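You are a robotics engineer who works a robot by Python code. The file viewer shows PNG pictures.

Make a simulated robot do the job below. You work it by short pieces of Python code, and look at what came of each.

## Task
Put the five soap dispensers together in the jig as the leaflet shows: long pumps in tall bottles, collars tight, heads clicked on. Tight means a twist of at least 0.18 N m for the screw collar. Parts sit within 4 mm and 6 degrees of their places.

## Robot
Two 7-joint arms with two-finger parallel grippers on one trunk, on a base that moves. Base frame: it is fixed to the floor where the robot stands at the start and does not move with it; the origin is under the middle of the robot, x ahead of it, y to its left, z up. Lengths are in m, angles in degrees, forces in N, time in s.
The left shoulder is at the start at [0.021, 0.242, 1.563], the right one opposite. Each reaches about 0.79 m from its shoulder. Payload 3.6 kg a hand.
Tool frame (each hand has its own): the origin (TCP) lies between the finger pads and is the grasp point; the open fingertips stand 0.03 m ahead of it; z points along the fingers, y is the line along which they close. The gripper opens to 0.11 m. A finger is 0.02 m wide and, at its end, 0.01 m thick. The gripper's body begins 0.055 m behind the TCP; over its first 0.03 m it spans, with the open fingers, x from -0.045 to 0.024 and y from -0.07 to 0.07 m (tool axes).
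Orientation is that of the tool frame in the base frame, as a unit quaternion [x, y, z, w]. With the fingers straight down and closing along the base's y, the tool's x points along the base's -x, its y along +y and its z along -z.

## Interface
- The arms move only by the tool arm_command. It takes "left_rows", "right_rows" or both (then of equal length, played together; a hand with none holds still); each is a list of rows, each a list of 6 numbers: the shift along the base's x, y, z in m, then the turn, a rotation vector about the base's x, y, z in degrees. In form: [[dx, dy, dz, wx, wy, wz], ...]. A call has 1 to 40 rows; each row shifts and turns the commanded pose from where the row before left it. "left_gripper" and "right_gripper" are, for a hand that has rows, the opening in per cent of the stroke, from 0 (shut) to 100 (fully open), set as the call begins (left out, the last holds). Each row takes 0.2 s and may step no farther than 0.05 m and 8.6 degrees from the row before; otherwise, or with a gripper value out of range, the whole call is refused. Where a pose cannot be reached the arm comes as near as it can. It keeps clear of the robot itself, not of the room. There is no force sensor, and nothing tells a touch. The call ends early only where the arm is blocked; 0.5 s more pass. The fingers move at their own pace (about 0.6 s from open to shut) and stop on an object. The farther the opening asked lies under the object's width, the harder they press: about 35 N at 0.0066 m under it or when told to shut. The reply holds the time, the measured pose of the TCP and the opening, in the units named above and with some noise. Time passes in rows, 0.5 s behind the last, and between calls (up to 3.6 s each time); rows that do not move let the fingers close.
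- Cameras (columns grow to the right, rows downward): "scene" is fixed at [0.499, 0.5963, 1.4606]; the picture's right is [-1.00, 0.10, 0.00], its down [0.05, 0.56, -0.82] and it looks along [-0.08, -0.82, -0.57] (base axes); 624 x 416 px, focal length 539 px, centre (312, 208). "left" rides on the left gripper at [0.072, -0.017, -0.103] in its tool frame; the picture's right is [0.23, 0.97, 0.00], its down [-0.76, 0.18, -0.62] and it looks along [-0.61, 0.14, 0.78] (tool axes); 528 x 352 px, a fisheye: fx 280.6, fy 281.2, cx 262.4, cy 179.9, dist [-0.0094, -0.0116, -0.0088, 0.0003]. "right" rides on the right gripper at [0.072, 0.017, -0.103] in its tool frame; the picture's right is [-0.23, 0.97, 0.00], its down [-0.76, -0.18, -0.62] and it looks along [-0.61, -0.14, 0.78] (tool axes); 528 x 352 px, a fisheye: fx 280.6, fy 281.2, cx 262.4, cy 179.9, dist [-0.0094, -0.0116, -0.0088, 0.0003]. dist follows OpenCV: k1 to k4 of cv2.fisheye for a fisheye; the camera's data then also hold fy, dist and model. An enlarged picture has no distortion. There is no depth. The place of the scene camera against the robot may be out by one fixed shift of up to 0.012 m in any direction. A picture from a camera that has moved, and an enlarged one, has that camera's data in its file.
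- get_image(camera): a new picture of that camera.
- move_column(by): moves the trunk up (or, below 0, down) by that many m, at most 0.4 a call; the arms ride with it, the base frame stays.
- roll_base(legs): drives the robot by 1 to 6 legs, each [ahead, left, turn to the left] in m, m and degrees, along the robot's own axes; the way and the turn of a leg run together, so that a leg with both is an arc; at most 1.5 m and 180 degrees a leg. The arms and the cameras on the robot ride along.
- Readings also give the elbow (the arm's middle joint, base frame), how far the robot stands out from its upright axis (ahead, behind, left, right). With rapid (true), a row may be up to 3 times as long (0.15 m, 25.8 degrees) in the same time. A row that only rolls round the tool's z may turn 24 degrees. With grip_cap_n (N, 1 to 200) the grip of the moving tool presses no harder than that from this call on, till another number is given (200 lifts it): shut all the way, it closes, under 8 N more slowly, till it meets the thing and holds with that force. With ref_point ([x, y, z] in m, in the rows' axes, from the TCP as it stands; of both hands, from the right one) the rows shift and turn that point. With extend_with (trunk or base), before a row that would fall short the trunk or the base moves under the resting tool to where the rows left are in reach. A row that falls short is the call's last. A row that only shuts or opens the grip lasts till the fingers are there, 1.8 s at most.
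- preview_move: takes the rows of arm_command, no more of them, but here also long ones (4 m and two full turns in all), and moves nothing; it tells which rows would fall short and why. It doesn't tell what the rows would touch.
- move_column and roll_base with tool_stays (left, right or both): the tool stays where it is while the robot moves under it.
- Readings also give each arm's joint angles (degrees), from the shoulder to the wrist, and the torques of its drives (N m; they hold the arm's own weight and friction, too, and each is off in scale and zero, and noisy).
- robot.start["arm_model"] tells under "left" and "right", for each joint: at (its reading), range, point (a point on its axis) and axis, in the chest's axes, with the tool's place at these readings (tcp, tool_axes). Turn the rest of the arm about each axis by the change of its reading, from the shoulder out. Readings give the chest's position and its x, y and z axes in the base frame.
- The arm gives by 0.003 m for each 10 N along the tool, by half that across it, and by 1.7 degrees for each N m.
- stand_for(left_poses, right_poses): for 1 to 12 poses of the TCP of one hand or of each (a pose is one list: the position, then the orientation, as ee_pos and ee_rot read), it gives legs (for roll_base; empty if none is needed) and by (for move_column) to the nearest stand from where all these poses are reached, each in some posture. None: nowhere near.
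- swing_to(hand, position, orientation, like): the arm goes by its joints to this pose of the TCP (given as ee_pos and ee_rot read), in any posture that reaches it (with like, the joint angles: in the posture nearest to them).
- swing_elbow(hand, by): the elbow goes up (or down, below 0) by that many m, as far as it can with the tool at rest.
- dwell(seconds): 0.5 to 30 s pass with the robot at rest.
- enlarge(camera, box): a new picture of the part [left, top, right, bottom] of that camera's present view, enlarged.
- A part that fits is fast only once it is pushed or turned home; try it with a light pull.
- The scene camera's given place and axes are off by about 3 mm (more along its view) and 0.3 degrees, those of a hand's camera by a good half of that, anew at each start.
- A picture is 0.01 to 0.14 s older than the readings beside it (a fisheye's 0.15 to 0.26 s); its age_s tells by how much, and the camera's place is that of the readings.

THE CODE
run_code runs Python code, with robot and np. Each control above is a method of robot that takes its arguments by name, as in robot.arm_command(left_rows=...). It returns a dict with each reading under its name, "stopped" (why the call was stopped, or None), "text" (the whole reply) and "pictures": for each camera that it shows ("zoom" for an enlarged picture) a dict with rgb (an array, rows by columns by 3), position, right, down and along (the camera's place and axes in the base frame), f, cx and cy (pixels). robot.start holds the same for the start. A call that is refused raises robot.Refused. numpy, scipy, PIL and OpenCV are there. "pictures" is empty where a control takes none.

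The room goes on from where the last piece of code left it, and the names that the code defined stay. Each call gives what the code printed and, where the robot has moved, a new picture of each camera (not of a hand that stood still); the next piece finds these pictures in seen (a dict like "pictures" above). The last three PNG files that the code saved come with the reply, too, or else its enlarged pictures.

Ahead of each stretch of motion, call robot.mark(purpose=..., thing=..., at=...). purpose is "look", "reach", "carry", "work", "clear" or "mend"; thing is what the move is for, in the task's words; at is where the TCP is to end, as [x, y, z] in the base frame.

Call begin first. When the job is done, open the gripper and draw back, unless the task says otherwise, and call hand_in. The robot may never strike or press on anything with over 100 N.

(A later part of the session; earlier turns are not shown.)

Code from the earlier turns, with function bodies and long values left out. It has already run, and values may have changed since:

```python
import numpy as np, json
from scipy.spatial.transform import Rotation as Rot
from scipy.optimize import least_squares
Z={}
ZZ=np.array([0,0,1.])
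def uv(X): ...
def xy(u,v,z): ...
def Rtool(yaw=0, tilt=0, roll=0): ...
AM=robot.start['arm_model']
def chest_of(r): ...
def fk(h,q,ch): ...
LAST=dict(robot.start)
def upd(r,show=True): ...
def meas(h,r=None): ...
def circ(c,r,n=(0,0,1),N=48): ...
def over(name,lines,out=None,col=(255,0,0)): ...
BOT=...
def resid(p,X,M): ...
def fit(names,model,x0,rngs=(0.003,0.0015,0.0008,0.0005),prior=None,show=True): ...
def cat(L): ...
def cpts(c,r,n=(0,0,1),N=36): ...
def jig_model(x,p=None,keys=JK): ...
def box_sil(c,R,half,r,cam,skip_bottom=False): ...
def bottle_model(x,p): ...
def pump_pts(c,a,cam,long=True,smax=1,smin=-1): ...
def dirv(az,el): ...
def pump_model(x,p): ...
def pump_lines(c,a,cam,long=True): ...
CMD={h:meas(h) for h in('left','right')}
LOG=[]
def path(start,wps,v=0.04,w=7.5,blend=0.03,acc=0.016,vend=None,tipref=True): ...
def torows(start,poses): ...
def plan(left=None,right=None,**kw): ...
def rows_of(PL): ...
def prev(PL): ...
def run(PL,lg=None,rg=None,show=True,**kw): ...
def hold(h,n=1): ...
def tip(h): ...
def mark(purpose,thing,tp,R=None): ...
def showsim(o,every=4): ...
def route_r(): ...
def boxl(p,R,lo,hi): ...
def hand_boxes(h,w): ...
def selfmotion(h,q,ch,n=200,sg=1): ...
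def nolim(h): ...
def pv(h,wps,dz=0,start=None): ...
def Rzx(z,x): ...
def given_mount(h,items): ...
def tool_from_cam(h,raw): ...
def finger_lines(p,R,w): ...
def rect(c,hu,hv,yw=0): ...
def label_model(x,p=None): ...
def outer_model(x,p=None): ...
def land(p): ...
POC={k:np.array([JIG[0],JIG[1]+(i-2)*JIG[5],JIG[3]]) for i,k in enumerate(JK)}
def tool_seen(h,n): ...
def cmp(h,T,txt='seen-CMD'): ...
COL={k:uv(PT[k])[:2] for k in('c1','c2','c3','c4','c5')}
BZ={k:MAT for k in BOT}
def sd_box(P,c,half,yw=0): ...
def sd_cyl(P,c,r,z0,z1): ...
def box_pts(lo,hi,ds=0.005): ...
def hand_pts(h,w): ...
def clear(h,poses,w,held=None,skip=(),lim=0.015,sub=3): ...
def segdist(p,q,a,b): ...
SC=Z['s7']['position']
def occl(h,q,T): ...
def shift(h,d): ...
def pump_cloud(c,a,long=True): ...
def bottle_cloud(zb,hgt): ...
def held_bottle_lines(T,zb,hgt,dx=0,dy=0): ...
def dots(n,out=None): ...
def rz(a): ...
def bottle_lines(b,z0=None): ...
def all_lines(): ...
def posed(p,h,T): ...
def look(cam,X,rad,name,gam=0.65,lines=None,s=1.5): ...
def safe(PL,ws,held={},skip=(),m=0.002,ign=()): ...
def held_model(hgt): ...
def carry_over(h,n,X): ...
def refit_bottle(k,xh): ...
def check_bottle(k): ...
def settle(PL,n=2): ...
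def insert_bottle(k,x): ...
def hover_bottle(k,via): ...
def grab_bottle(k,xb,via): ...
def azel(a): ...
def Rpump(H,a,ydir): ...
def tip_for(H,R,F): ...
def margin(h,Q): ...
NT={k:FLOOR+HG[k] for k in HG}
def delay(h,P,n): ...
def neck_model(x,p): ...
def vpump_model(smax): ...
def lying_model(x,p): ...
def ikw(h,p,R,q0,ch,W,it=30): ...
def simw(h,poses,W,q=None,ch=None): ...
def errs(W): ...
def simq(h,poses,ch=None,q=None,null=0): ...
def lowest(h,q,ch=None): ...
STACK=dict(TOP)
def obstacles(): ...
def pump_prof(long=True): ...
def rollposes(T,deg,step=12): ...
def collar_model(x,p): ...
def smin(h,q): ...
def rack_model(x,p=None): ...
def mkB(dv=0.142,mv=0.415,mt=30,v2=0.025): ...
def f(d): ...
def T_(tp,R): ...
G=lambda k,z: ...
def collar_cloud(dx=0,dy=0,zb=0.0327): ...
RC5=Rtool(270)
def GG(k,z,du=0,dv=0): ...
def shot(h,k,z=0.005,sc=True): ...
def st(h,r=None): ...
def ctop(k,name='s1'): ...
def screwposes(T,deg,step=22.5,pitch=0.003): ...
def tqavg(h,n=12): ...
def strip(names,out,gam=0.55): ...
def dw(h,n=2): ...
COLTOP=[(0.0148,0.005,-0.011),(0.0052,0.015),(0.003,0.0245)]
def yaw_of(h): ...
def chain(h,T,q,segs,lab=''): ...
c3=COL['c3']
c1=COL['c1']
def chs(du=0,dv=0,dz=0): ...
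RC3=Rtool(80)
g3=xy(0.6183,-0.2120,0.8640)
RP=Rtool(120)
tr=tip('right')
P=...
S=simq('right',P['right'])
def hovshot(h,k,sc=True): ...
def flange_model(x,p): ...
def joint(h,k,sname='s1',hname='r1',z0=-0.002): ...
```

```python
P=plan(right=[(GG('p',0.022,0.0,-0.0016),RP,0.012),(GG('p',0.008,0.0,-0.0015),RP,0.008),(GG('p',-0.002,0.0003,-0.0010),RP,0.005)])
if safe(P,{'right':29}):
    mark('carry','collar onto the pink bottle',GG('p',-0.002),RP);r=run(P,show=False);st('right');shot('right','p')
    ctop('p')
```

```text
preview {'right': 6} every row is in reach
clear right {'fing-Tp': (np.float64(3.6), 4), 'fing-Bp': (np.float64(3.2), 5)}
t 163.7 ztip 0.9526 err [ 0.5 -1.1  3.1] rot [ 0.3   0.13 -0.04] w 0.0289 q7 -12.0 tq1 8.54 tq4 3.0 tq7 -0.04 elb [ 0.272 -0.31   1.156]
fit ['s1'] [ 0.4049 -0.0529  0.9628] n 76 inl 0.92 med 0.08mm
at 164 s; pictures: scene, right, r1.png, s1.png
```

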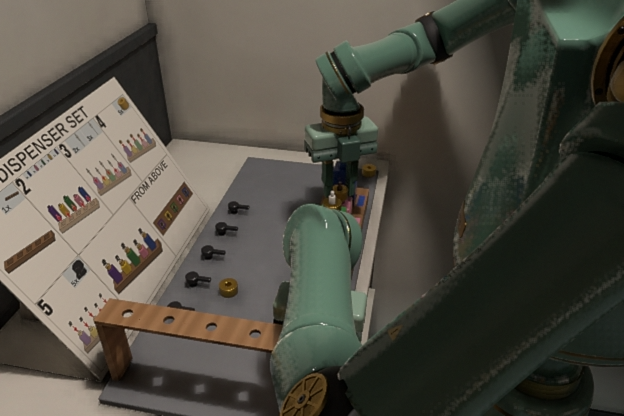

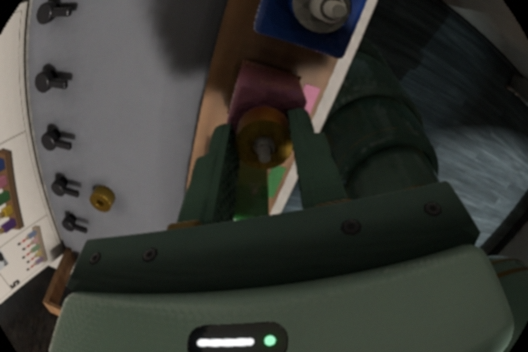

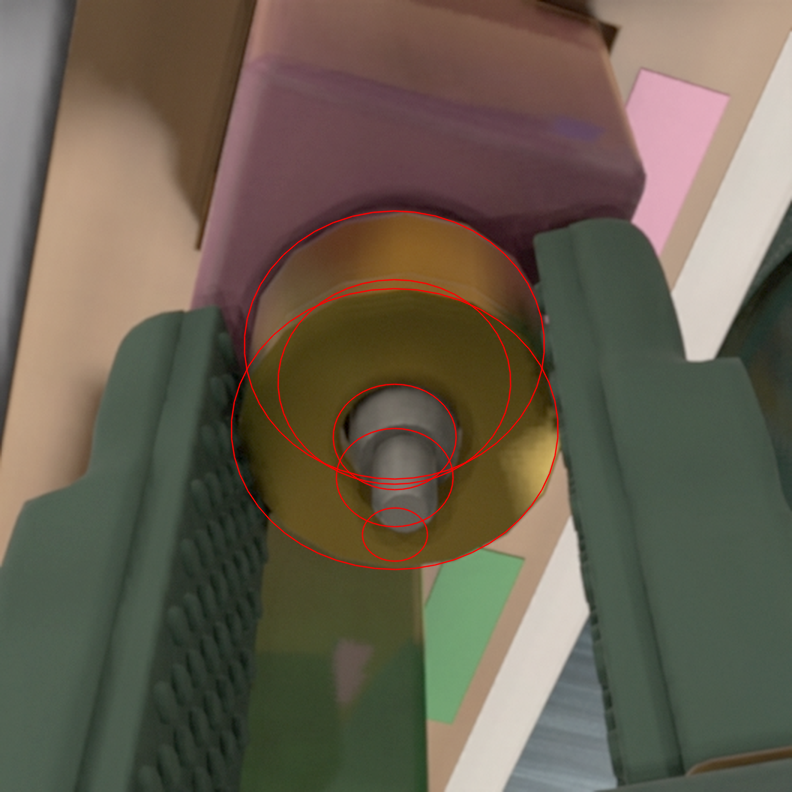

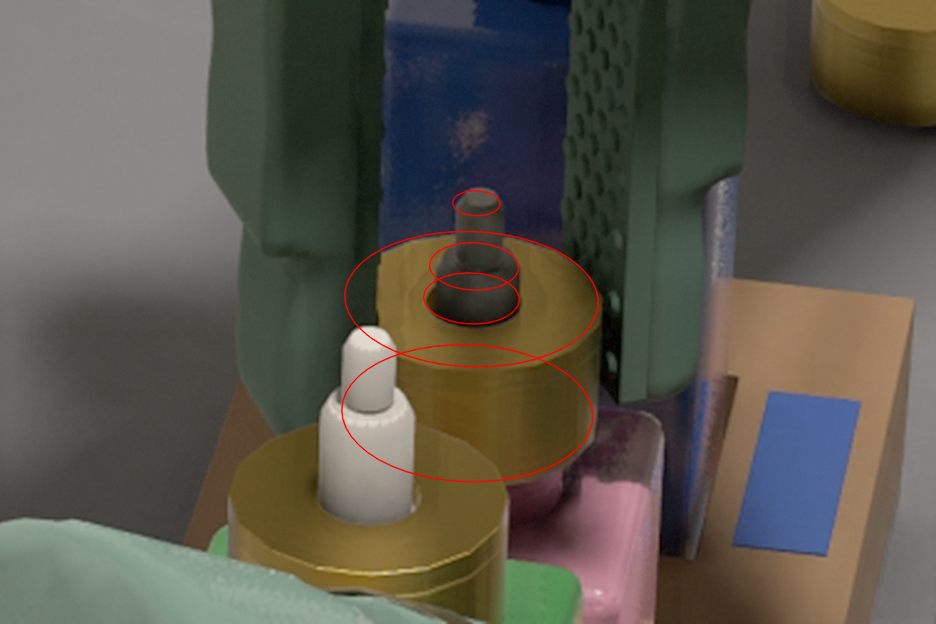

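```python
def stroke(h,deg):
    P={h:screwposes(CMD[h],-deg,23.5)}
    assert prev(P)
    r=run(P,show=False);assert not r.get('stopped');return st(h)
def regrip(h,deg,target=None,w=40):
    T=CMD[h];Ps=rollposes(T,deg,23.5);d=np.zeros(3) if target is None else np.array(target)-tip(h)
    P={h:[T]+[(p+d*min(1,(i+1)/6),R) for i,(p,R) in enumerate(Ps)]}
    assert prev(P)
    r=run(P,show=False,**{h[0]+'g':w});assert not r.get('stopped');st(h)
    r=run(hold(h,1),show=False,**{h[0]+'g':0});return st(h)
mark('work','screw the collar tight on the pink bottle',GG('p',-0.008),RP)
stroke('right',170);look('scene',G('p',0.01),0.035,'s1',lines=[circ(G('p',0.0113),0.0146)]);ctop('p')
```

```text
preview {'right': 8} every row is in reach
t 165.9 ztip 0.9503 err [-0.3  1.   2.2] rot [0.03 0.11 0.05] w 0.0289 q7 157.6 tq1 9.41 tq4 1.61 tq7 0.06 elb [ 0.283 -0.317  1.169]
fit ['s1'] [ 0.4056 -0.0529  0.9617] n 71 inl 0.86 med 0.10mm
at 166 s; pictures: scene, right, s1.png
```

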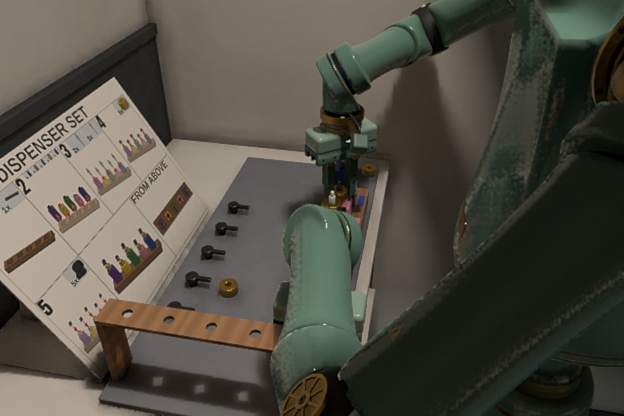

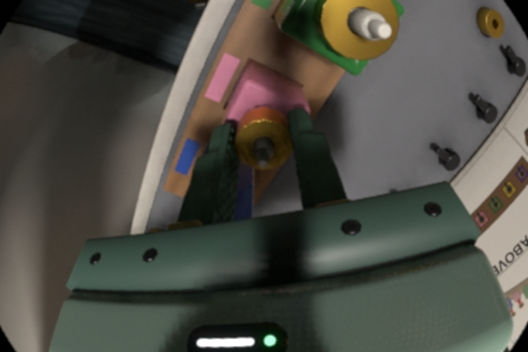

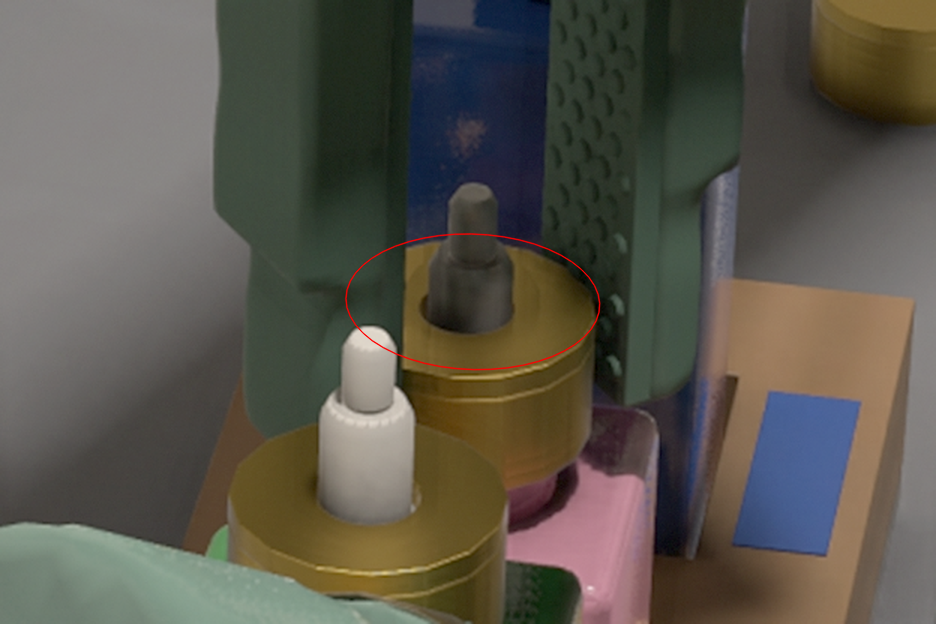

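```python
regrip('right',315,GG('p',-0.0034,0,-0.0003));stroke('right',315)
regrip('right',292.5);e,er,tq=stroke('right',270)
look('scene',G('p',0.01),0.035,'s1',lines=[circ(G('p',0.005),0.0146)]);ctop('p');look('right',G('p',0.0),0.03,'r1',lines=[])
```

```text
preview {'right': 15} every row is in reach
t 169.4 ztip 0.9479 err [ 0.7 -0.1 -0.2] rot [-0.03  0.32  0.04] w 0.0397 q7 -156.7 tq1 9.48 tq4 4.12 tq7 -0.02 elb [ 0.265 -0.303  1.142]
t 169.9 ztip 0.9475 err [ 0.9 -0.2 -0.6] rot [-0.03  0.32  0.2 ] w 0.029 q7 -156.9 tq1 10.5 tq4 3.7 tq7 0.04 elb [ 0.265 -0.303  1.142]
preview {'right': 14} every row is in reach
t 173.2 ztip 0.9458 err [-0.3 -0.3  0.3] rot [ 0.11 -0.03 -0.1 ] w 0.029 q7 157.0 tq1 10.37 tq4 3.39 tq7 0.0 elb [ 0.278 -0.315  1.167]
preview {'right': 14} every row is in reach
t 176.8 ztip 0.9453 err [-0.2 -0.5 -0.2] rot [-0.16  0.01  0.1 ] w 0.04 q7 -135.2 tq1 9.94 tq4 4.06 tq7 -0.02 elb [ 0.267 -0.304  1.147]
t 177.3 ztip 0.9458 err [-0.3  0.2  0.3] rot [-0.23  0.1   0.1 ] w 0.0289 q7 -135.0 tq1 9.53 tq4 3.25 tq7 -0.01 elb [ 0.269 -0.306  1.143]
preview {'right': 12} every row is in reach
t 180.2 ztip 0.9433 err [1.4 0.1 0.1] rot [-0.11  0.01  0.41] w 0.0292 q7 133.7 tq1 10.26 tq4 3.05 tq7 0.41 elb [ 0.278 -0.313  1.162]
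fit ['s1'] [ 0.4055 -0.053   0.9611] n 35 inl 0.74 med 0.14mm
at 180 s; pictures: scene, right, s1.png, r1.png
```

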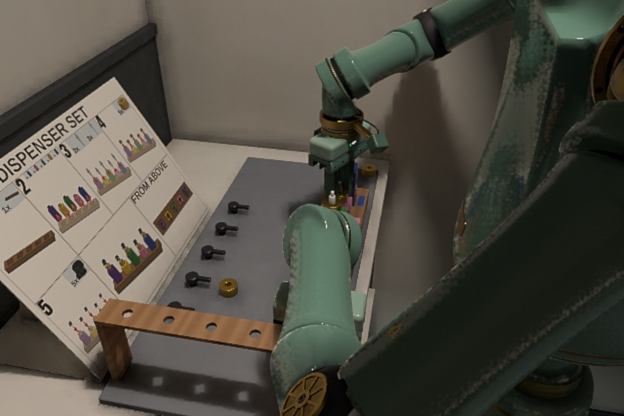

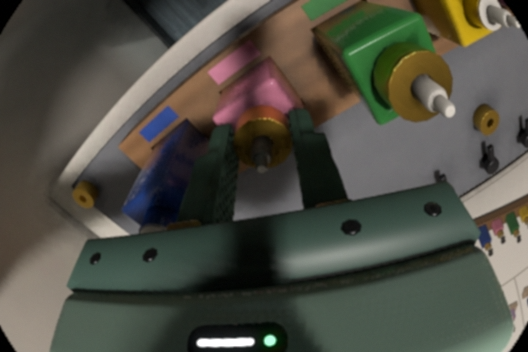

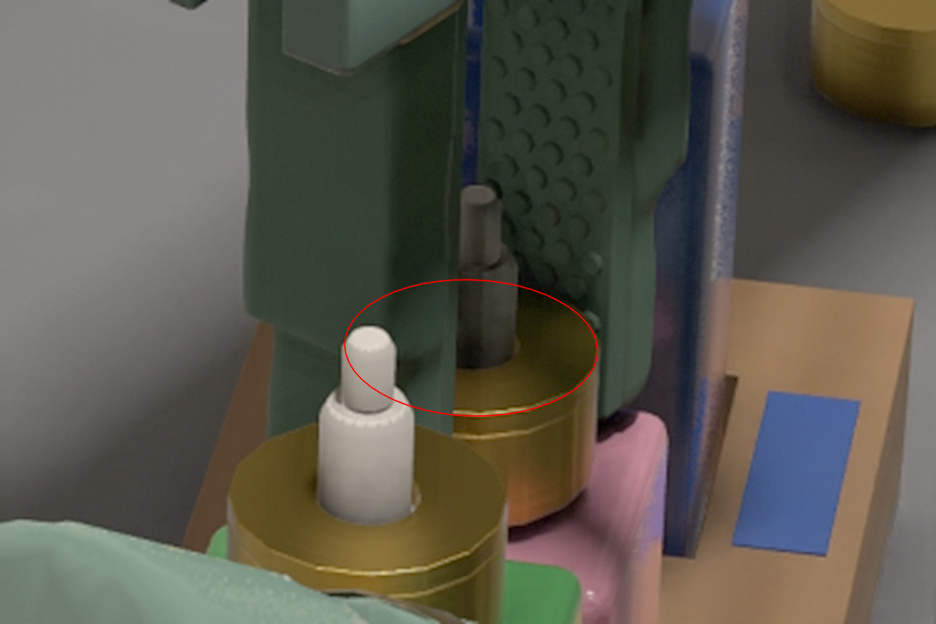

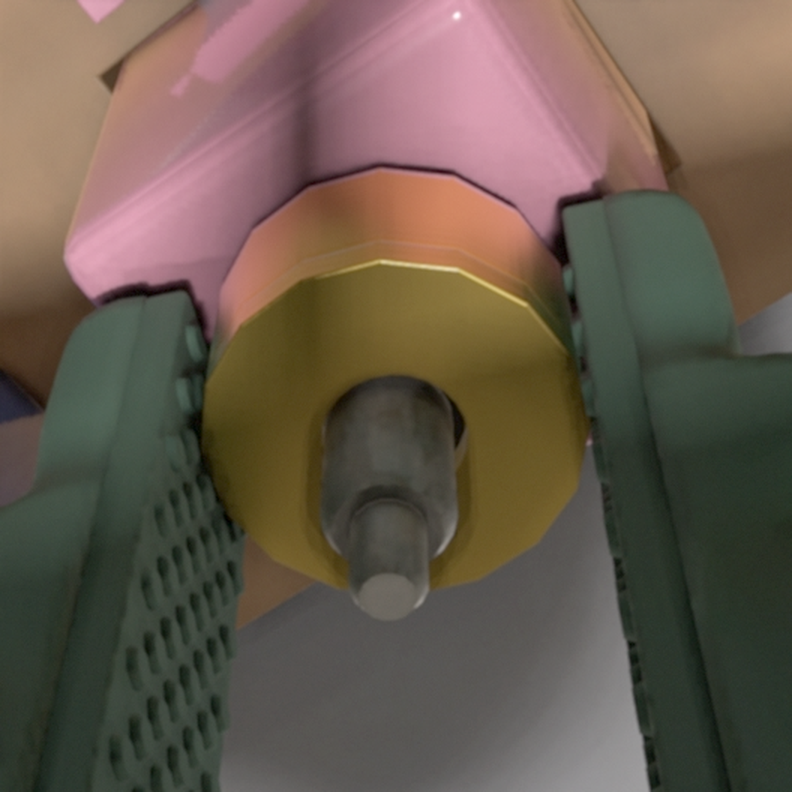

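```python
STACK['p']=list(COLTOP)
print(yaw_of('right'))
def chain(h,T,q,segs,ch=None):
    for nm,wp in segs:
        if wp=='low':
            lo=lowest(h,q,ch);q=lo[0];print('   low',np.round(q).astype(int),np.round(lo[3],3));continue
        P=path(T,wp) if isinstance(wp,list) else rollposes(T,wp,12)
        S=simq(h,P,ch,q);q=S[-1][0];T=P[-1];Q=np.array([s[0] for s in S])
        print('  ',nm,len(P),np.round(q).astype(int),'elbow',np.round(S[-1][3],3),'v range %.3f %.3f'%(min(s[3][1] for s in S),max(s[3][1] for s in S)),'err %.4f'%max(s[1] for s in S),'marg',margin(h,Q).min().round())
    return T,q
ch0=chest_of(LAST);c4=COL['c4']
for dz in(0.05,0.07):
    print('dz',dz);ch=chs(0,0,dz);T=(CMD['right'][0]+ZZ*dz,CMD['right'][1])
    chain('right',T,LAST['right_joint angles'],[('low','low'),
     ('to c1',[(xy(0.475,-0.12,1.0),Rtool(-20)),(xy(0.44,-0.25,0.96),Rtool(-30)),(xy(*c1,0.91),Rtool(-40)),(xy(*c1,0.8647),Rtool(-40))]),
     ('to blue',[(xy(*c1,0.93),Rtool(-40)),(xy(0.39,-0.22,1.03),Rtool(0)),(G('b',0.05),Rtool(50)),(G('b',0.033),Rtool(60)),(G('b',-0.005),Rtool(60))]),
     ('s1',-140),('b',315),('s2',-315)],ch)
    print(' left');tl=tip('left')
    q=simq('left',[CMD['left']]*3,ch)[-1][0]
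    chain('left',CMD['left'],q,[('to purple',[(tl+ZZ*0.13,RC5),(G('v',0.05),RC5),(G('v',-0.005),RC5)]),('s1',-300),('b',315),('s2',-315),('b',180),('s3',-150),
       ('to c4',[(G('v',0.04),Rtool(-15)),(xy(*c4,0.93),Rtool(60)),(xy(*c4,0.8647),Rtool(60))]),
       ('to y',[(xy(*c4,0.9),Rtool(60)),(xy(0.46,0.1,1.0),Rtool(100)),(G('y',0.04),Rtool(110)),(G('y',-0.005),Rtool(110))]),('s1',-140),('b',315),('s2',-315)],ch)
```

```text
-27.500000000000338
dz 0.05
   low [  15   23  -29  121  103 -163  142] [ 0.197 -0.219  1.102]
   to c1 12 [  -5   16   18   98   57 -118   65] elbow [ 0.098 -0.204  1.083] v range -0.218 -0.191 err 0.0000 marg 0.0
   to blue 19 [   5   17   -8  120   93 -164   31] elbow [ 0.147 -0.197  1.084] v range -0.301 -0.197 err 0.0000 marg 0.0
   s1 12 [   6   23  -13  120   92 -155  170] elbow [ 0.152 -0.226  1.094] v range -0.226 -0.201 err 0.0000 marg 1.0
   b 27 [   5   17   -9  120   93 -163 -144] elbow [ 0.147 -0.2    1.084] v range -0.225 -0.200 err 0.0000 marg 1.0
   s2 27 [   7   27  -16  120   91 -150  170] elbow [ 0.156 -0.244  1.103] v range -0.244 -0.203 err 0.0000 marg 2.0
 left
   to purple 10 [  58   21  -87  107 -159  110  140] elbow [0.358 0.456 1.211] v range 0.456 0.531 err 0.0000 marg 1.0
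   s1 25 [ 102    2 -138  107 -108   49 -119] elbow [0.421 0.362 1.411] v range 0.362 0.456 err 0.0000 marg 8.0
   b 27 [  56   21  -86  107 -161  111  153] elbow [0.354 0.456 1.205] v range 0.367 0.456 err 0.0000 marg 3.0
   s2 27 [ 103    1 -139  107 -107   47 -119] elbow [0.421 0.359 1.414] v range 0.359 0.456 err 0.0000 marg 6.0
   b 15 [  82   17 -114  107 -132   80   44] elbow [0.408 0.435 1.313] v range 0.364 0.435 err 0.0000 marg 9.0
   s3 13 [ 101    3 -136  107 -110   51  -90] elbow [0.422 0.37  1.404] v range 0.370 0.431 err 0.0000 marg 11.0
   to c4 16 [  72  -12 -133   38  -87   60  -85] elbow [0.384 0.286 1.258] v range 0.286 0.375 err 0.0000 marg 11.0
   to y 11 [  93   -8 -133   92 -107   55   16] elbow [0.416 0.309 1.363] v range 0.292 0.326 err 0.0000 marg 12.0
   s1 12 [  99  -14 -140   92  -95   44 -121] elbow [0.409 0.279 1.391] v range 0.279 0.305 err 0.0000 marg 7.0
   b 27 [  67    6 -102   92 -145   93  169] elbow [0.389 0.376 1.241] v range 0.281 0.376 err 0.0000 marg 3.0
   s2 27 [  98  -12 -139   92  -98   47 -122] elbow [0.411 0.286 1.385] v range 0.286 0.373 err 0.0000 marg 8.0
dz 0.07
   low [  15   23  -29  121  103 -163  142] [ 0.197 -0.219  1.122]
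   to c1 12 [  -5   18   15   95   55 -111   63] elbow [ 0.096 -0.213  1.106] v range -0.215 -0.168 err 0.0000 marg 0.0
   to blue 19 [   2   11   -4  117   79 -156   16] elbow [ 0.136 -0.168  1.096] v range -0.278 -0.168 err 0.0000 marg 1.0
   s1 12 [   7  -22   19  117   35 -146  110] elbow [ 0.156 -0.005  1.112] v range -0.154 -0.005 err 0.0000 marg 1.0
   b 27 [   8   33  -22  117   84 -135 -151] elbow [ 0.16  -0.27   1.137] v range -0.270 -0.017 err 0.0000 marg 4.0
   s2 27 [   5  -17   16  117   43 -151  119] elbow [ 0.15  -0.026  1.104] v range -0.267 -0.026 err 0.0000 marg 4.0
 left
   to purple 10 [  58   21  -90  105 -158  105  142] elbow [0.357 0.454 1.229] v range 0.454 0.529 err 0.0000 marg 3.0
   s1 25 [ 101   -1 -142  105 -107   43 -117] elbow [0.421 0.346 1.425] v range 0.346 0.454 err 0.0000 marg 5.0
   b 27 [  56   21  -88  105 -160  106  156] elbow [0.353 0.454 1.223] v range 0.351 0.454 err 0.0000 marg 4.0
   s2 27 [ 102   -2 -143  105 -106   42 -116] elbow [0.42  0.342 1.428] v range 0.342 0.454 err 0.0000 marg 4.0
   b 15 [  82   15 -118  105 -131   76   46] elbow [0.409 0.427 1.329] v range 0.348 0.427 err 0.0000 marg 5.0
   s3 13 [ 100    0 -140  105 -109   46  -88] elbow [0.422 0.355 1.418] v range 0.355 0.423 err 0.0000 marg 7.0
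   to c4 16 [  67  -16 -136   27  -82   60  -92] elbow [0.366 0.268 1.256] v range 0.268 0.359 err 0.0000 marg 7.0
   to y 11 [  94  -12 -139   89 -100   47   18] elbow [0.411 0.287 1.385] v range 0.277 0.309 err 0.0000 marg 8.0
   s1 12 [  97  -16 -144   89  -93   41 -121] elbow [0.405 0.267 1.4  ] v range 0.267 0.284 err 0.0000 marg 3.0
   b 27 [  63    6 -101   89 -147   92  168] elbow [0.38  0.374 1.244] v range 0.268 0.374 err 0.0000 marg 3.0
   s2 27 [  95  -14 -141   89  -98   45 -121] elbow [0.409 0.28  1.39 ] v range 0.280 0.372 err 0.0000 marg 6.0
at 180 s; pictures: none, as the robot has not moved
```

```python
mark('clear','collar on the pink bottle',tip('right')+ZZ*0.06)
r=run(hold('right',1),rg=45,show=False);st('right');pl0=meas('left')[0]
r=robot.move_column(by=0.06,tool_stays='left');upd(r,False);print(r['stopped'],r['text'][:200])
shift('right',ZZ*0.06);st('right');st('left');print(r['chest position'],r['right_joint angles'],r['left_joint angles'])
```

```text
t 180.7 ztip 0.9423 err [ 0.8 -0.6 -0.9] rot [-0.1   0.12  0.05] w 0.0453 q7 134.1 tq1 10.05 tq4 3.59 tq7 0.04 elb [ 0.277 -0.315  1.163]
None t: 182.4
left_ee_pos: [0.4379, 0.1253, 0.8957]
left_ee_rot: [0.804, 0.594, 0.002, 0.001]
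left_grip_width: 0.0291
left_joint angles: [43.8, 30.9, -90.0, 99.6, -162.0, 88.9, 139.4]
left_joint torques: [
t 182.4 ztip 1.0030 err [-0.5 -0.9 -0.2] rot [-0.11  0.01 -0.1 ] w 0.0453 q7 132.6 tq1 11.06 tq4 3.32 tq7 0.04 elb [ 0.297 -0.32   1.265]
t 182.4 ztip 0.8657 err [ 1.6 -0.1  1.5] rot [ 0.12 -0.23  0.13] w 0.0291 q7 139.4 tq1 7.24 tq4 2.58 tq7 -0.05 elb [0.292 0.507 1.184]
[0.1165, 0.0995, 1.3912] [57.4, 46.6, -83.9, 119.5, 92.5, -102.9, 132.6] [43.8, 30.9, -90.0, 99.6, -162.0, 88.9, 139.4]
at 182 s; pictures: scene, right
```

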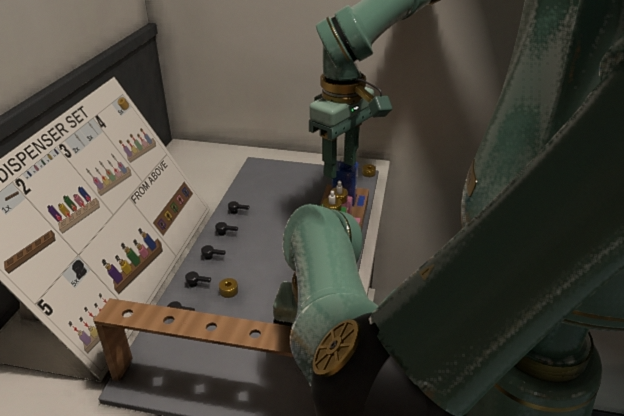

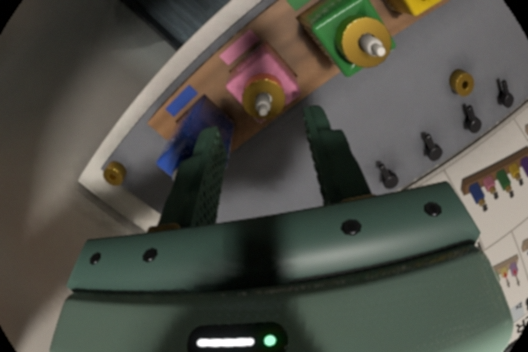

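```python
lo=lowest('right',LAST['right_joint angles']);print(np.round(lo[0]),lo[3])
mark('reach','collar for the blue bottle',xy(*c1,0.8647))
r=robot.swing_elbow(hand='right',by=-0.135);upd(r,False);print(r['stopped'],r['text'][:100]);st('right');print(r['right_joint angles'])
for yw in(-40,-60,20,60):
    print('yaw',yw)
    chain('right',CMD['right'],LAST['right_joint angles'],[
     ('to c1',[(xy(0.465,-0.11,1.0),Rtool(-27.5+(yw+27.5)*0.3)),(xy(0.435,-0.22,0.96),Rtool(-27.5+(yw+27.5)*0.7)),(xy(*c1,0.91),Rtool(yw)),(xy(*c1,0.8647),Rtool(yw))])])
    clear('right',[T_(xy(*c1,0.8647),Rtool(yw))],45,skip=('c1',),lim=0.03)
```

```text
[  15.   22.  -29.  119.  103. -163.  142.] [ 0.1942 -0.2162  1.1106]
None t: 184.0
left_ee_pos: [0.4382, 0.1254, 0.8961]
left_ee_rot: [0.804, 0.594, 0.002, 0.001]
left_grip_w
t 184.0 ztip 1.0029 err [-0.2 -0.5 -0.3] rot [-0.1   0.12 -0.1 ] w 0.0453 q7 137.3 tq1 9.31 tq4 5.28 tq7 0.03 elb [ 0.208 -0.244  1.131]
[19.1, 28.0, -35.6, 119.3, 98.2, -150.2, 137.3]
yaw -40
   to c1 11 [  -7   26    7   95   62 -109   71] elbow [ 0.089 -0.252  1.113] v range -0.261 -0.236 err 0.0000 marg 14.0
clear right {'fing-mat': (np.float64(2.7), 0)}
yaw -60
   to c1 11 [  -7   26    7   95   61 -109   91] elbow [ 0.089 -0.251  1.113] v range -0.261 -0.238 err 0.0000 marg 14.0
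clear right {'fing-mat': (np.float64(2.7), 0)}
yaw 20
   to c1 11 [  -7   27    6   95   62 -108   11] elbow [ 0.089 -0.257  1.116] v range -0.266 -0.231 err 0.0000 marg 13.0
clear right {'fing-mat': (np.float64(2.7), 0)}
yaw 60
   to c1 15 [  -7   29    5   95   63 -107  -28] elbow [ 0.089 -0.263  1.119] v range -0.272 -0.226 err 0.0000 marg 12.0
clear right {'fing-mat': (np.float64(2.7), 0), 'cam-wall': (np.float64(13.2), 0)}
at 184 s; pictures: scene
```

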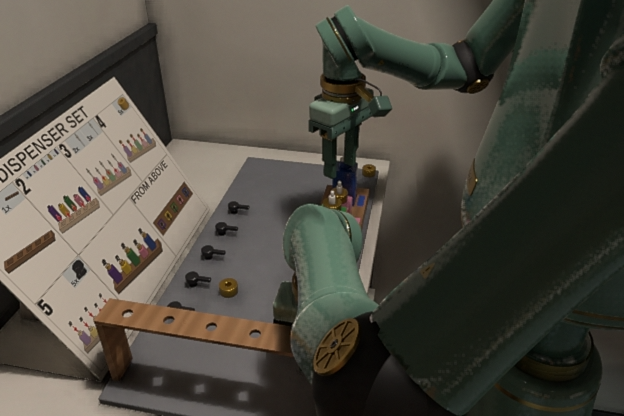

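```python
RC1=Rtool(20);h1=xy(*c1,0.905)
P2=settle(plan(right=[(xy(0.468,-0.105,1.0),Rtool(-14)),(xy(0.455,-0.19,0.97),Rtool(2)),(xy(c1[0]+0.01,c1[1]+0.01,0.93),RC1),(h1,RC1,0.025)]),1)
S=simq('right',P2['right']);print(min(s[3][1] for s in S))
if safe(P2,{'right':45}):
    mark('reach','collar for the blue bottle',h1,RC1);run(P2)
    look('right',xy(*c1,0.875),0.03,'r1',lines=[circ(xy(*c1,0.8777),0.0146)])
    look('scene',xy(*c1,0.895),0.05,'s1',lines=finger_lines(*CMD['right'],0.0452)+[circ(xy(*c1,0.8777),0.0146)])
    for z in(0.8777,0.8765): fit(['r1'],collar_model,[*c1,z],prior=[1,1,0.00001])
    fit(['r1'],collar_model,[*c1,0.8777],prior=[1,1,0.003])
```

```text
-0.26995664329607993
preview {'right': 12} every row is in reach
clear right {}
right t 186.6 tip [ 0.375  -0.2862  0.9037] err mm [-0.3  0.  -1.3] deg [ 0.22  0.07 -0.04] w 0.0453 
    q [-8.0, 43.3, -4.1, 102.3, 74.9, -105.0, 24.5] tq [5.26, 9.2, 5.06, 4.85, -0.08, 0.0, 0.05] elbow [ 0.09  -0.326  1.163] chest z 1.3935
fit ['r1'] [ 0.3736 -0.2856  0.8777] n 35 inl 0.83 med 0.14mm
fit ['r1'] [ 0.3718 -0.2871  0.8765] n 61 inl 0.70 med 0.17mm
fit ['r1'] [ 0.3714 -0.2865  0.8827] n 39 inl 0.77 med 0.11mm
at 187 s; pictures: scene, right, r1.png, s1.png
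```

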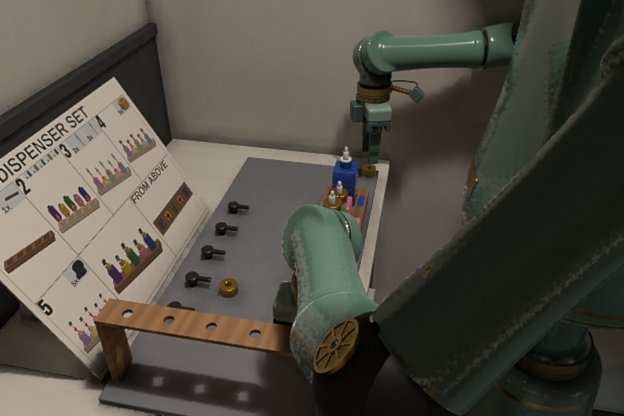

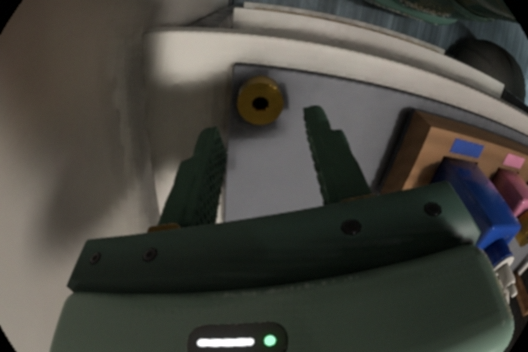

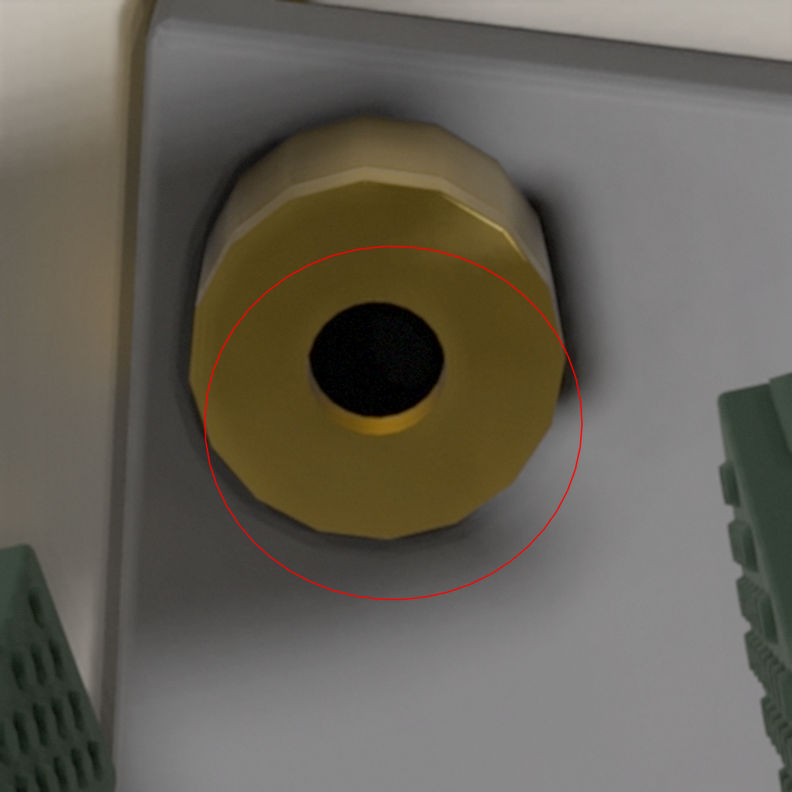

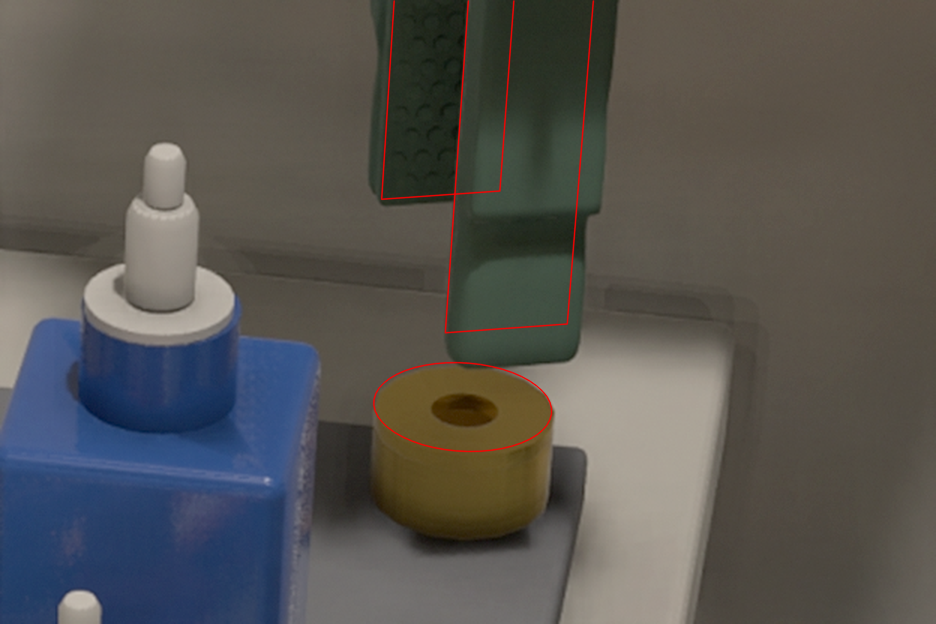

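```python
ch0=chest_of(LAST);bx=np.array(LAST['robot x, y, heading'][:2]+[0])
def chs(du=0,dv=0,dz=0,turn=0):
    Rz=rz(turn).as_matrix();return (bx+Rz@(ch0[0]-bx)+xy(du,dv,dz)-xy(0,0,0),Rz@ch0[1])
def outermost(T,ch,q0=np.array([45,45,-65,122,97,-115,0.])):
    o=simq('right',[T]*4,ch,q0)[-1]
    if o[1]>1e-3: return np.nan
    return min(s[3][1] for s in [o]+selfmotion('right',o[0],ch,n=25,sg=1)+selfmotion('right',o[0],ch,n=25,sg=-1))
for a in[(0,0,0,0),(0,0.04,0,0),(0,0.07,0,0),(-0.04,0.05,0,0),(-0.08,0,0,0),(-0.12,0,0,0),(0,0,0.1,0),(0,0,0.18,0),(0,0.04,0.1,0),(0,0,0,-20),(0,0.04,0,-15),(0,0.04,0,15)]:
    ch=chs(*a);print(a,['%.3f'%outermost(T_(tp,R),ch) for tp,R in[(G('b',-0.005),Rtool(110)),(G('b',0.033),Rtool(110)),(G('b',0.04),Rtool(0,15,0)*Rot.from_euler('z',-100,degrees=True)),(xy(0.39,-0.2,1.0),Rtool(90))]])
r=robot.get_image(camera='scene')
look('scene',xy(0.1,-0.33,1.16),0.2,'s1',lines=[circ(np.array(LAST['right_elbow']),0.045,np.array(LAST['right_elbow'])-SC)])
```

```text
(0, 0, 0, 0) ['-0.360', '-0.367', '-0.382', '-0.399']
(0, 0.04, 0, 0) ['-0.338', '-0.345', '-0.360', '-0.368']
(0, 0.07, 0, 0) ['-0.319', '-0.326', '-0.340', '-0.343']
(-0.04, 0.05, 0, 0) ['-0.318', '-0.326', '-0.344', '-0.350']
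(-0.08, 0, 0, 0) ['-0.330', '-0.338', '-0.360', '-0.372']
(-0.12, 0, 0, 0) ['-0.309', '-0.318', '-0.345', '-0.354']
(0, 0, 0.1, 0) ['-0.333', '-0.345', '-0.362', '-0.376']
(0, 0, 0.18, 0) ['-0.298', '-0.316', '-0.335', '-0.347']
(0, 0.04, 0.1, 0) ['-0.311', '-0.323', '-0.340', '-0.348']
(0, 0, 0, -20) ['-0.325', '-0.333', '-0.356', '-0.367']
(0, 0.04, 0, -15) ['-0.315', '-0.322', '-0.343', '-0.349']
(0, 0.04, 0, 15) ['-0.345', '-0.351', '-0.357', '-0.364']
at 187 s; pictures: s1.png
```

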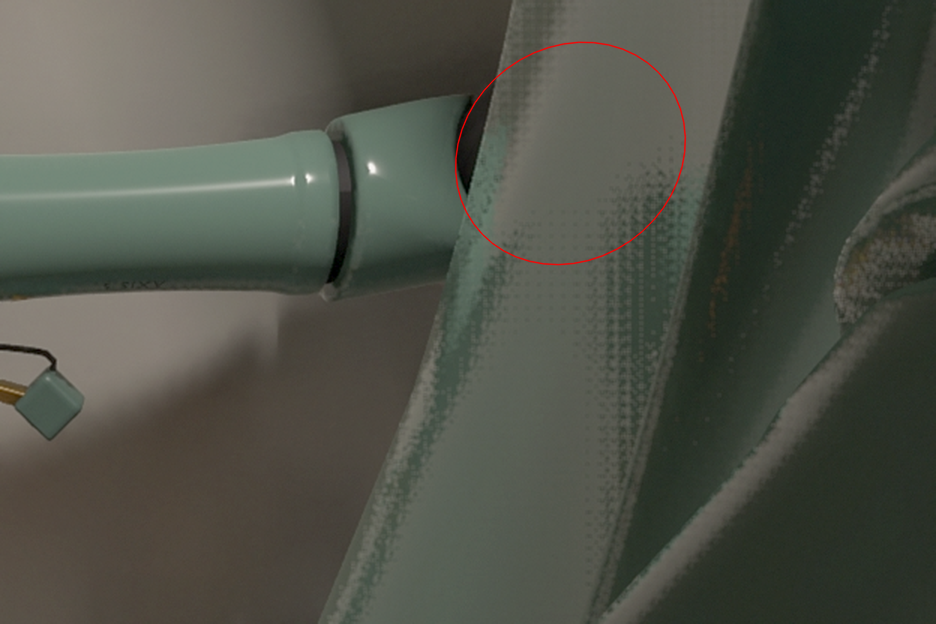

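```python
print(LAST['stands out'],len(LOG))
def regress(h,r):
    q=np.array(r[h+'_joint angles']);ch=chest_of(r);x,Tm,P,A=fk(h,q,ch)
    # link frames by accumulated rotation
    M=AM[h];Racc=Rot.from_matrix(ch[1]);Y=np.zeros((7,28));g=np.array([0,0,9.81]);Rl=[]
    Rq=Rot.identity()
    for j in range(7):
        Rq=Rq*Rot.from_rotvec(M['ax'][j]*np.radians(q[j]-M['at'][j]));Rl.append(Racc*Rq)
    for l in range(7):
        for j in range(l+1):
            Y[j,4*l]=A[j]@np.cross(P[l]-P[j],g)
            for a in range(3): Y[j,4*l+1+a]=A[j]@np.cross(Rl[l].apply(np.eye(3)[a]),g)
    return Y
seen_t=set();D=[]
for h,cm,r in LOG:
    if h=='right' and r['t'] not in seen_t: seen_t.add(r['t']);D.append(r)
Ys=np.array([regress('right',r) for r in D]);Ts=np.array([r['right_joint torques'] for r in D])
W=np.array([0.4,0.4,0.3,0.3,0.08,0.08,0.04])
def ft(x): return ((Ys@x[:28])*(1+x[35:42])+x[28:35]-Ts)/W
s=least_squares(lambda x:np.r_[ft(x).ravel(),x[:28]*0.05,x[35:42]/0.08],np.zeros(42),loss='cauchy',f_scale=2)
GR=s.x;res=-ft(GR)*W
for r,e in list(zip(D,res))[-34:]: print(r['t'],np.round(uv(r['right_elbow']),3),np.round(e,2),r['stands out'][3])
```

```text
[0.368, 0.311, 0.437, 0.526] 114
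128.8 [ 0.306 -0.239  1.122] [-0.88 -0.15 -0.49 -0.29 -0.21 -0.03 -0.05] 0.439
129.6 [ 0.309 -0.24   1.124] [-5.28  0.76 -3.75 -3.7  -0.28  0.13 -0.05] 0.438
130.8 [ 0.317 -0.25   1.145] [-2.96  1.   -1.8  -1.54 -0.23  0.08  0.04] 0.447
131.9 [ 0.327 -0.256  1.155] [-1.92  0.53 -1.16 -0.92 -0.31 -0.    0.03] 0.451
132.8 [ 0.333 -0.254  1.173] [-1.48  0.63 -1.48 -0.73 -0.05  0.11  0.06] 0.452
133.9 [ 0.343 -0.258  1.18 ] [-1.75  0.1  -1.57 -1.37 -0.41 -0.15  0.04] 0.453
137.5 [ 0.303 -0.235  1.117] [-0.06 -0.42 -0.33 -0.02  0.05 -0.07  0.04] 0.435
138.5 [ 0.303 -0.235  1.117] [ 0.4  -0.52 -0.21 -0.5   0.06 -0.08 -0.03] 0.435
140.1 [ 0.326 -0.254  1.154] [ 0.51  0.15  0.51 -0.34 -0.32 -0.09 -0.01] 0.45
141.1 [ 0.334 -0.257  1.171] [ 0.12  0.48  0.51 -0.05 -0.31 -0.1  -0.04] 0.453
142.1 [ 0.34  -0.261  1.186] [ 0.47  0.47  0.56 -0.07 -0.07 -0.07  0.06] 0.454
143.0 [ 0.348 -0.26   1.191] [-0.16 -0.37 -0.46 -0.33 -0.04 -0.19  0.01] 0.453
146.3 [ 0.305 -0.244  1.128] [ 0.56  0.37 -0.34  0.29  0.12 -0.08  0.01] 0.443
147.2 [ 0.308 -0.241  1.128] [ 0.61  0.07  0.19  0.14  0.04 -0.08  0.02] 0.443
148.6 [ 0.326 -0.256  1.16 ] [ 0.69 -0.7   0.21 -0.18 -0.25 -0.19  0.04] 0.451
149.5 [ 0.328 -0.256  1.162] [ 0.73 -0.27  0.92 -0.01 -0.67 -0.37  0.02] 0.452
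150.4 [ 0.333 -0.255  1.172] [ 0.82 -0.46  0.61  0.24 -0.22 -0.03  0.11] 0.453
151.2 [ 0.338 -0.261  1.177] [0.77 0.24 0.54 0.1  0.06 0.04 0.16] 0.453
152.1 [ 0.34  -0.26   1.178] [ 0.63  0.22  0.27 -0.09  0.16  0.22  0.33] 0.454
154.6 [ 0.356 -0.263  1.208] [-0.29 -0.85 -0.22  0.07  0.12 -0.12  0.03] 0.455
157.5 [ 0.338 -0.257  1.176] [-0.39  0.3  -0.17  0.44 -0.    0.04  0.02] 0.461
158.7 [ 0.342 -0.24   1.167] [-0.36  0.31  0.03  0.55  0.04  0.    0.04] 0.441
159.5 [ 0.342 -0.24   1.167] [-0.66 -0.36  0.05 -0.43  0.1  -0.21 -0.05] 0.441
162.2 [ 0.287 -0.317  1.176] [-0.13 -0.25 -0.28  0.12  0.04 -0.03 -0.03] 0.517
163.7 [ 0.272 -0.31   1.156] [-1.67  0.26 -0.8  -0.46 -0.13  0.08 -0.04] 0.513
165.9 [ 0.283 -0.317  1.169] [-1.04  1.06 -1.23 -1.67 -0.39 -0.47  0.06] 0.514
169.4 [ 0.265 -0.303  1.142] [-0.51  0.1   0.14  0.37 -0.02  0.05 -0.02] 0.508
169.9 [ 0.265 -0.303  1.142] [ 0.52 -0.44  0.07 -0.06 -0.02 -0.04  0.04] 0.507
173.2 [ 0.278 -0.315  1.167] [ 0.01  0.3   0.43  0.01 -0.22  0.    0.  ] 0.514
176.8 [ 0.267 -0.304  1.147] [-0.08  0.34  0.24  0.34  0.02  0.05 -0.02] 0.509
177.3 [ 0.269 -0.306  1.143] [-0.51 -0.28  0.15 -0.47 -0.11  0.07 -0.01] 0.509
180.2 [ 0.278 -0.313  1.162] [-0.03 -0.36  0.25 -0.39 -0.06  0.3   0.41] 0.513
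180.7 [ 0.277 -0.315  1.163] [-0.22  0.21 -0.07  0.14  0.06 -0.06  0.04] 0.513
186.6 [ 0.09  -0.326  1.163] [-0.13 -0.26 -0.05  0.36 -0.02  0.03  0.05] 0.526
at 187 s; pictures: none, as the robot has not moved
```

```python
look('scene',xy(*c1,0.895),0.05,'s1')
xs=fit(['s1'],collar_model,[*c1,0.8777],prior=[1,1,0.00003])
for z in(0.879,0.8777,0.8765): xc=fit(['r1'],collar_model,[0.3705,-0.2885,z],prior=[1,1,0.00001])
xc=fit(['r1'],collar_model,[0.3705,-0.2885,0.8777],prior=[1,1,0.003])
over('r1',[circ(xy(*xc),0.0146)])
sm=selfmotion('right',LAST['right_joint angles'],chest_of(LAST),n=30,sg=-1)
for s in sm[::3]: print(np.round(s[0]),np.round(s[3],3))
```

```text
fit ['s1'] [ 0.3749 -0.2851  0.8777] n 85 inl 0.98 med 0.08mm
fit ['r1'] [ 0.3695 -0.2888  0.879 ] n 74 inl 0.74 med 0.16mm
fit ['r1'] [ 0.3701 -0.2885  0.8777] n 82 inl 0.66 med 0.21mm
fit ['r1'] [ 0.3708 -0.2883  0.8765] n 84 inl 0.55 med 0.25mm
fit ['r1'] [ 0.3729 -0.288   0.872 ] n 86 inl 0.91 med 0.05mm
[  -8.   42.   -2.  102.   74. -107.   24.] [ 0.09  -0.318  1.157]
[  -8.   36.    2.  102.   73. -112.   22.] [ 0.087 -0.298  1.141]
[  -8.   31.    7.  102.   71. -116.   20.] [ 0.087 -0.275  1.126]
[  -7.   26.   11.  102.   68. -121.   17.] [ 0.089 -0.252  1.113]
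[  -5.   20.   15.  102.   65. -125.   14.] [ 0.094 -0.227  1.102]
[  -4.   15.   19.  102.   62. -128.   10.] [ 0.101 -0.203  1.093]
[  -2.   10.   24.  102.   58. -130.    6.] [ 0.11  -0.179  1.087]
[   0.    6.   28.  102.   54. -131.    2.] [ 0.121 -0.158  1.084]
[   3.    2.   32.  102.   49. -132.   -3.] [ 0.132 -0.137  1.083]
[   5.   -2.   35.  102.   45. -132.   -8.] [ 0.144 -0.119  1.083]
at 187 s; pictures: r1.png
```

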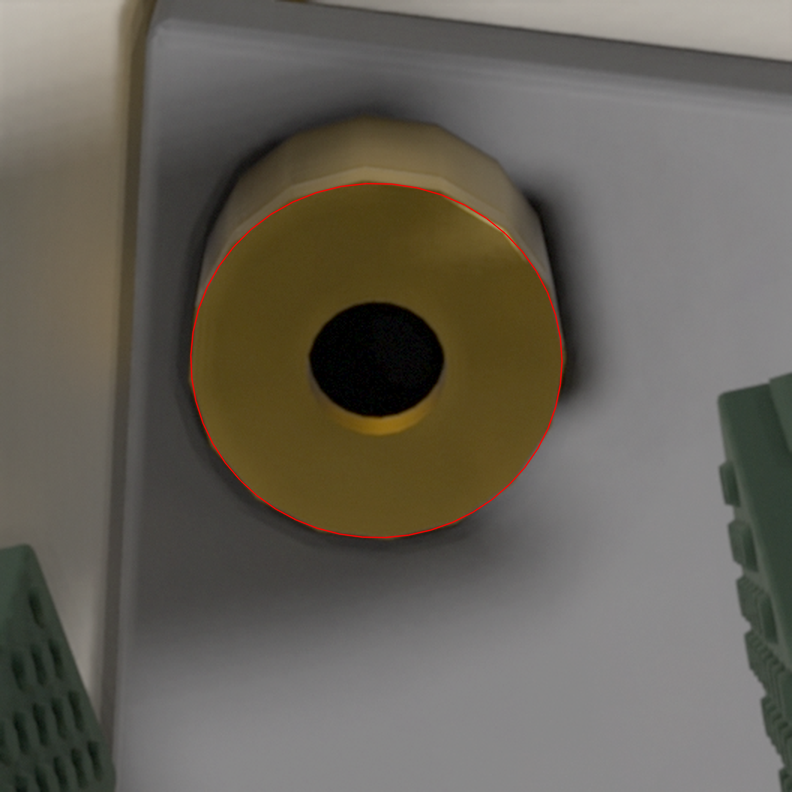

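```python
mark('reach','collar for the blue bottle',xy(*c1,0.8647))
r=robot.swing_elbow(hand='right',by=-0.072);upd(r,False);print(r['stopped']);st('right');print(r['right_joint angles'])
look('right',xy(*c1,0.875),0.03,'r1',lines=[circ(xy(*c1,0.8777),0.0146)])
look('scene',xy(*c1,0.895),0.04,'s1',lines=finger_lines(*CMD['right'],0.0452)+[circ(xy(*c1,0.8777),0.0146)])
xc=fit(['r1'],collar_model,[0.373,-0.287,0.8777],rngs=(0.005,0.003,0.0015,0.0008,0.0005),prior=[1,1,0.003])
```

```text
None
t 187.8 ztip 0.9047 err [ 1.1  0.5 -0.3] rot [ 0.04 -0.11 -0.27] w 0.0453 q7 10.8 tq1 6.12 tq4 5.77 tq7 0.05 elb [ 0.101 -0.207  1.094]
[-4.2, 16.1, 18.8, 102.5, 62.5, -126.8, 10.8]
fit ['r1'] [ 0.3743 -0.2869  0.8766] n 87 inl 0.94 med 0.05mm
at 188 s; pictures: scene, r1.png, s1.png
```

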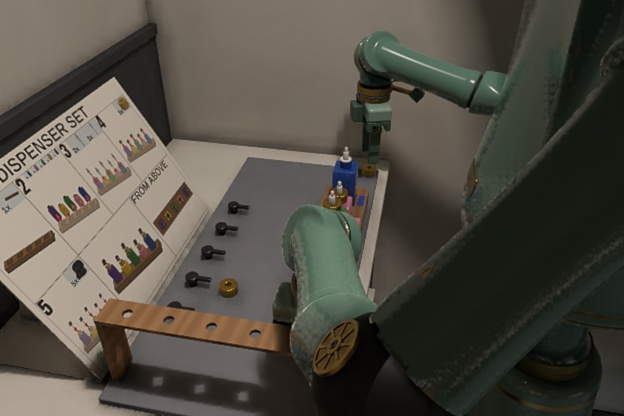

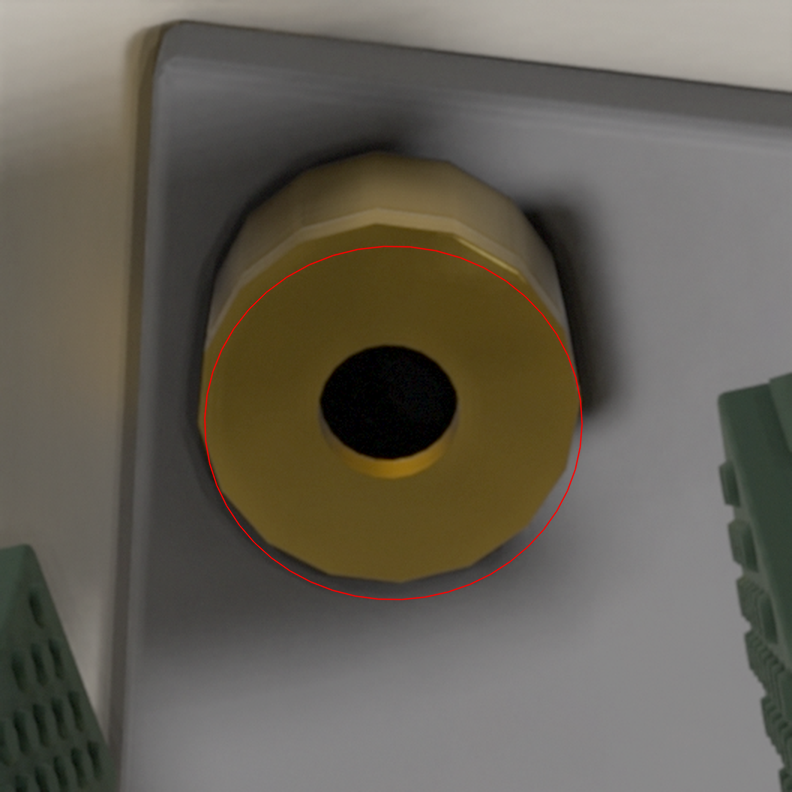

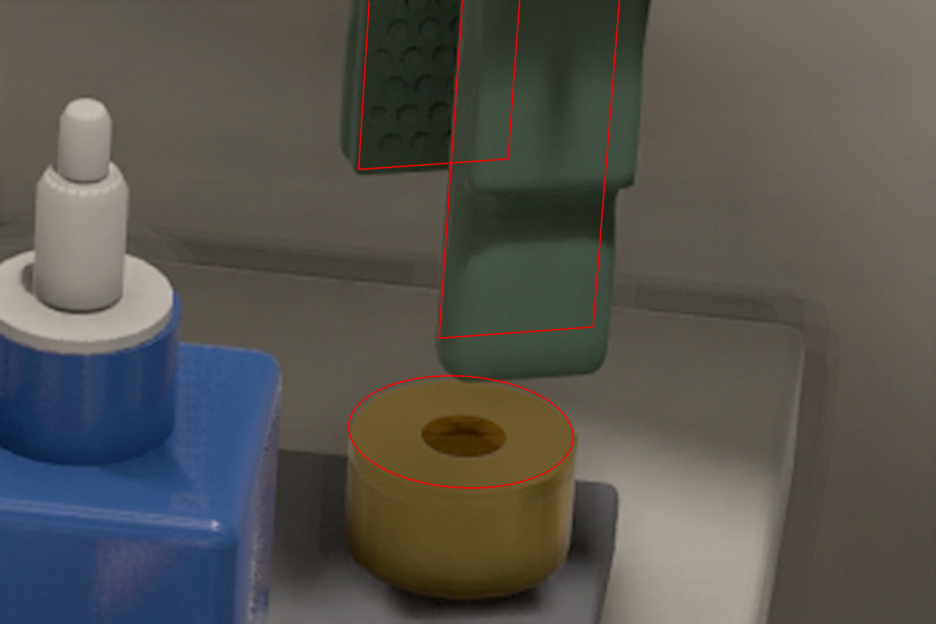

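```python
g1=xy(0.3740,-0.2868,0.8650)
P=plan(right=[(g1+ZZ*0.02,RC1,0.018),(g1,RC1,0.014)])
if safe(P,{'right':45},skip=('c1',),ign=('fing-mat',)):
    mark('reach','collar for the blue bottle',g1,RC1);r=run(P)
    if not r.get('stopped') and np.linalg.norm(meas('right')[0]-CMD['right'][0])<0.0035:
        r=run(hold('right',1),rg=0)
        p,R=CMD['right'];look('right',xy(*c1,0.875),0.03,'r1',lines=[circ(p+R.apply([0,0,0.017]),0.0146),circ(p+R.apply([0,0,0.017]),0.0055)])
```

```text
preview {'right': 4} every row is in reach
clear right {'fing-mat': (np.float64(3.0), 3)}
right t 188.9 tip [ 0.3753 -0.2871  0.864 ] err mm [ 1.2 -0.2 -1. ] deg [-0.07 -0.15 -0.27] w 0.0453 
    q [-4.8, 17.0, 15.7, 95.2, 55.7, -114.1, 4.4] tq [5.23, 6.94, 2.2, 6.11, -0.05, 0.02, -0.02] elbow [ 0.098 -0.213  1.095] chest z 1.3918
right t 189.4 tip [ 0.3755 -0.287   0.8644] err mm [ 1.4 -0.2 -0.6] deg [-0.07 -0.15 -0.27] w 0.029 
    q [-4.8, 17.0, 15.7, 95.2, 55.7, -114.2, 4.4] tq [5.84, 7.08, 2.07, 5.45, 0.0, 0.0, 0.0] elbow [ 0.099 -0.214  1.096] chest z 1.3918
at 189 s; pictures: scene, right, r1.png
```

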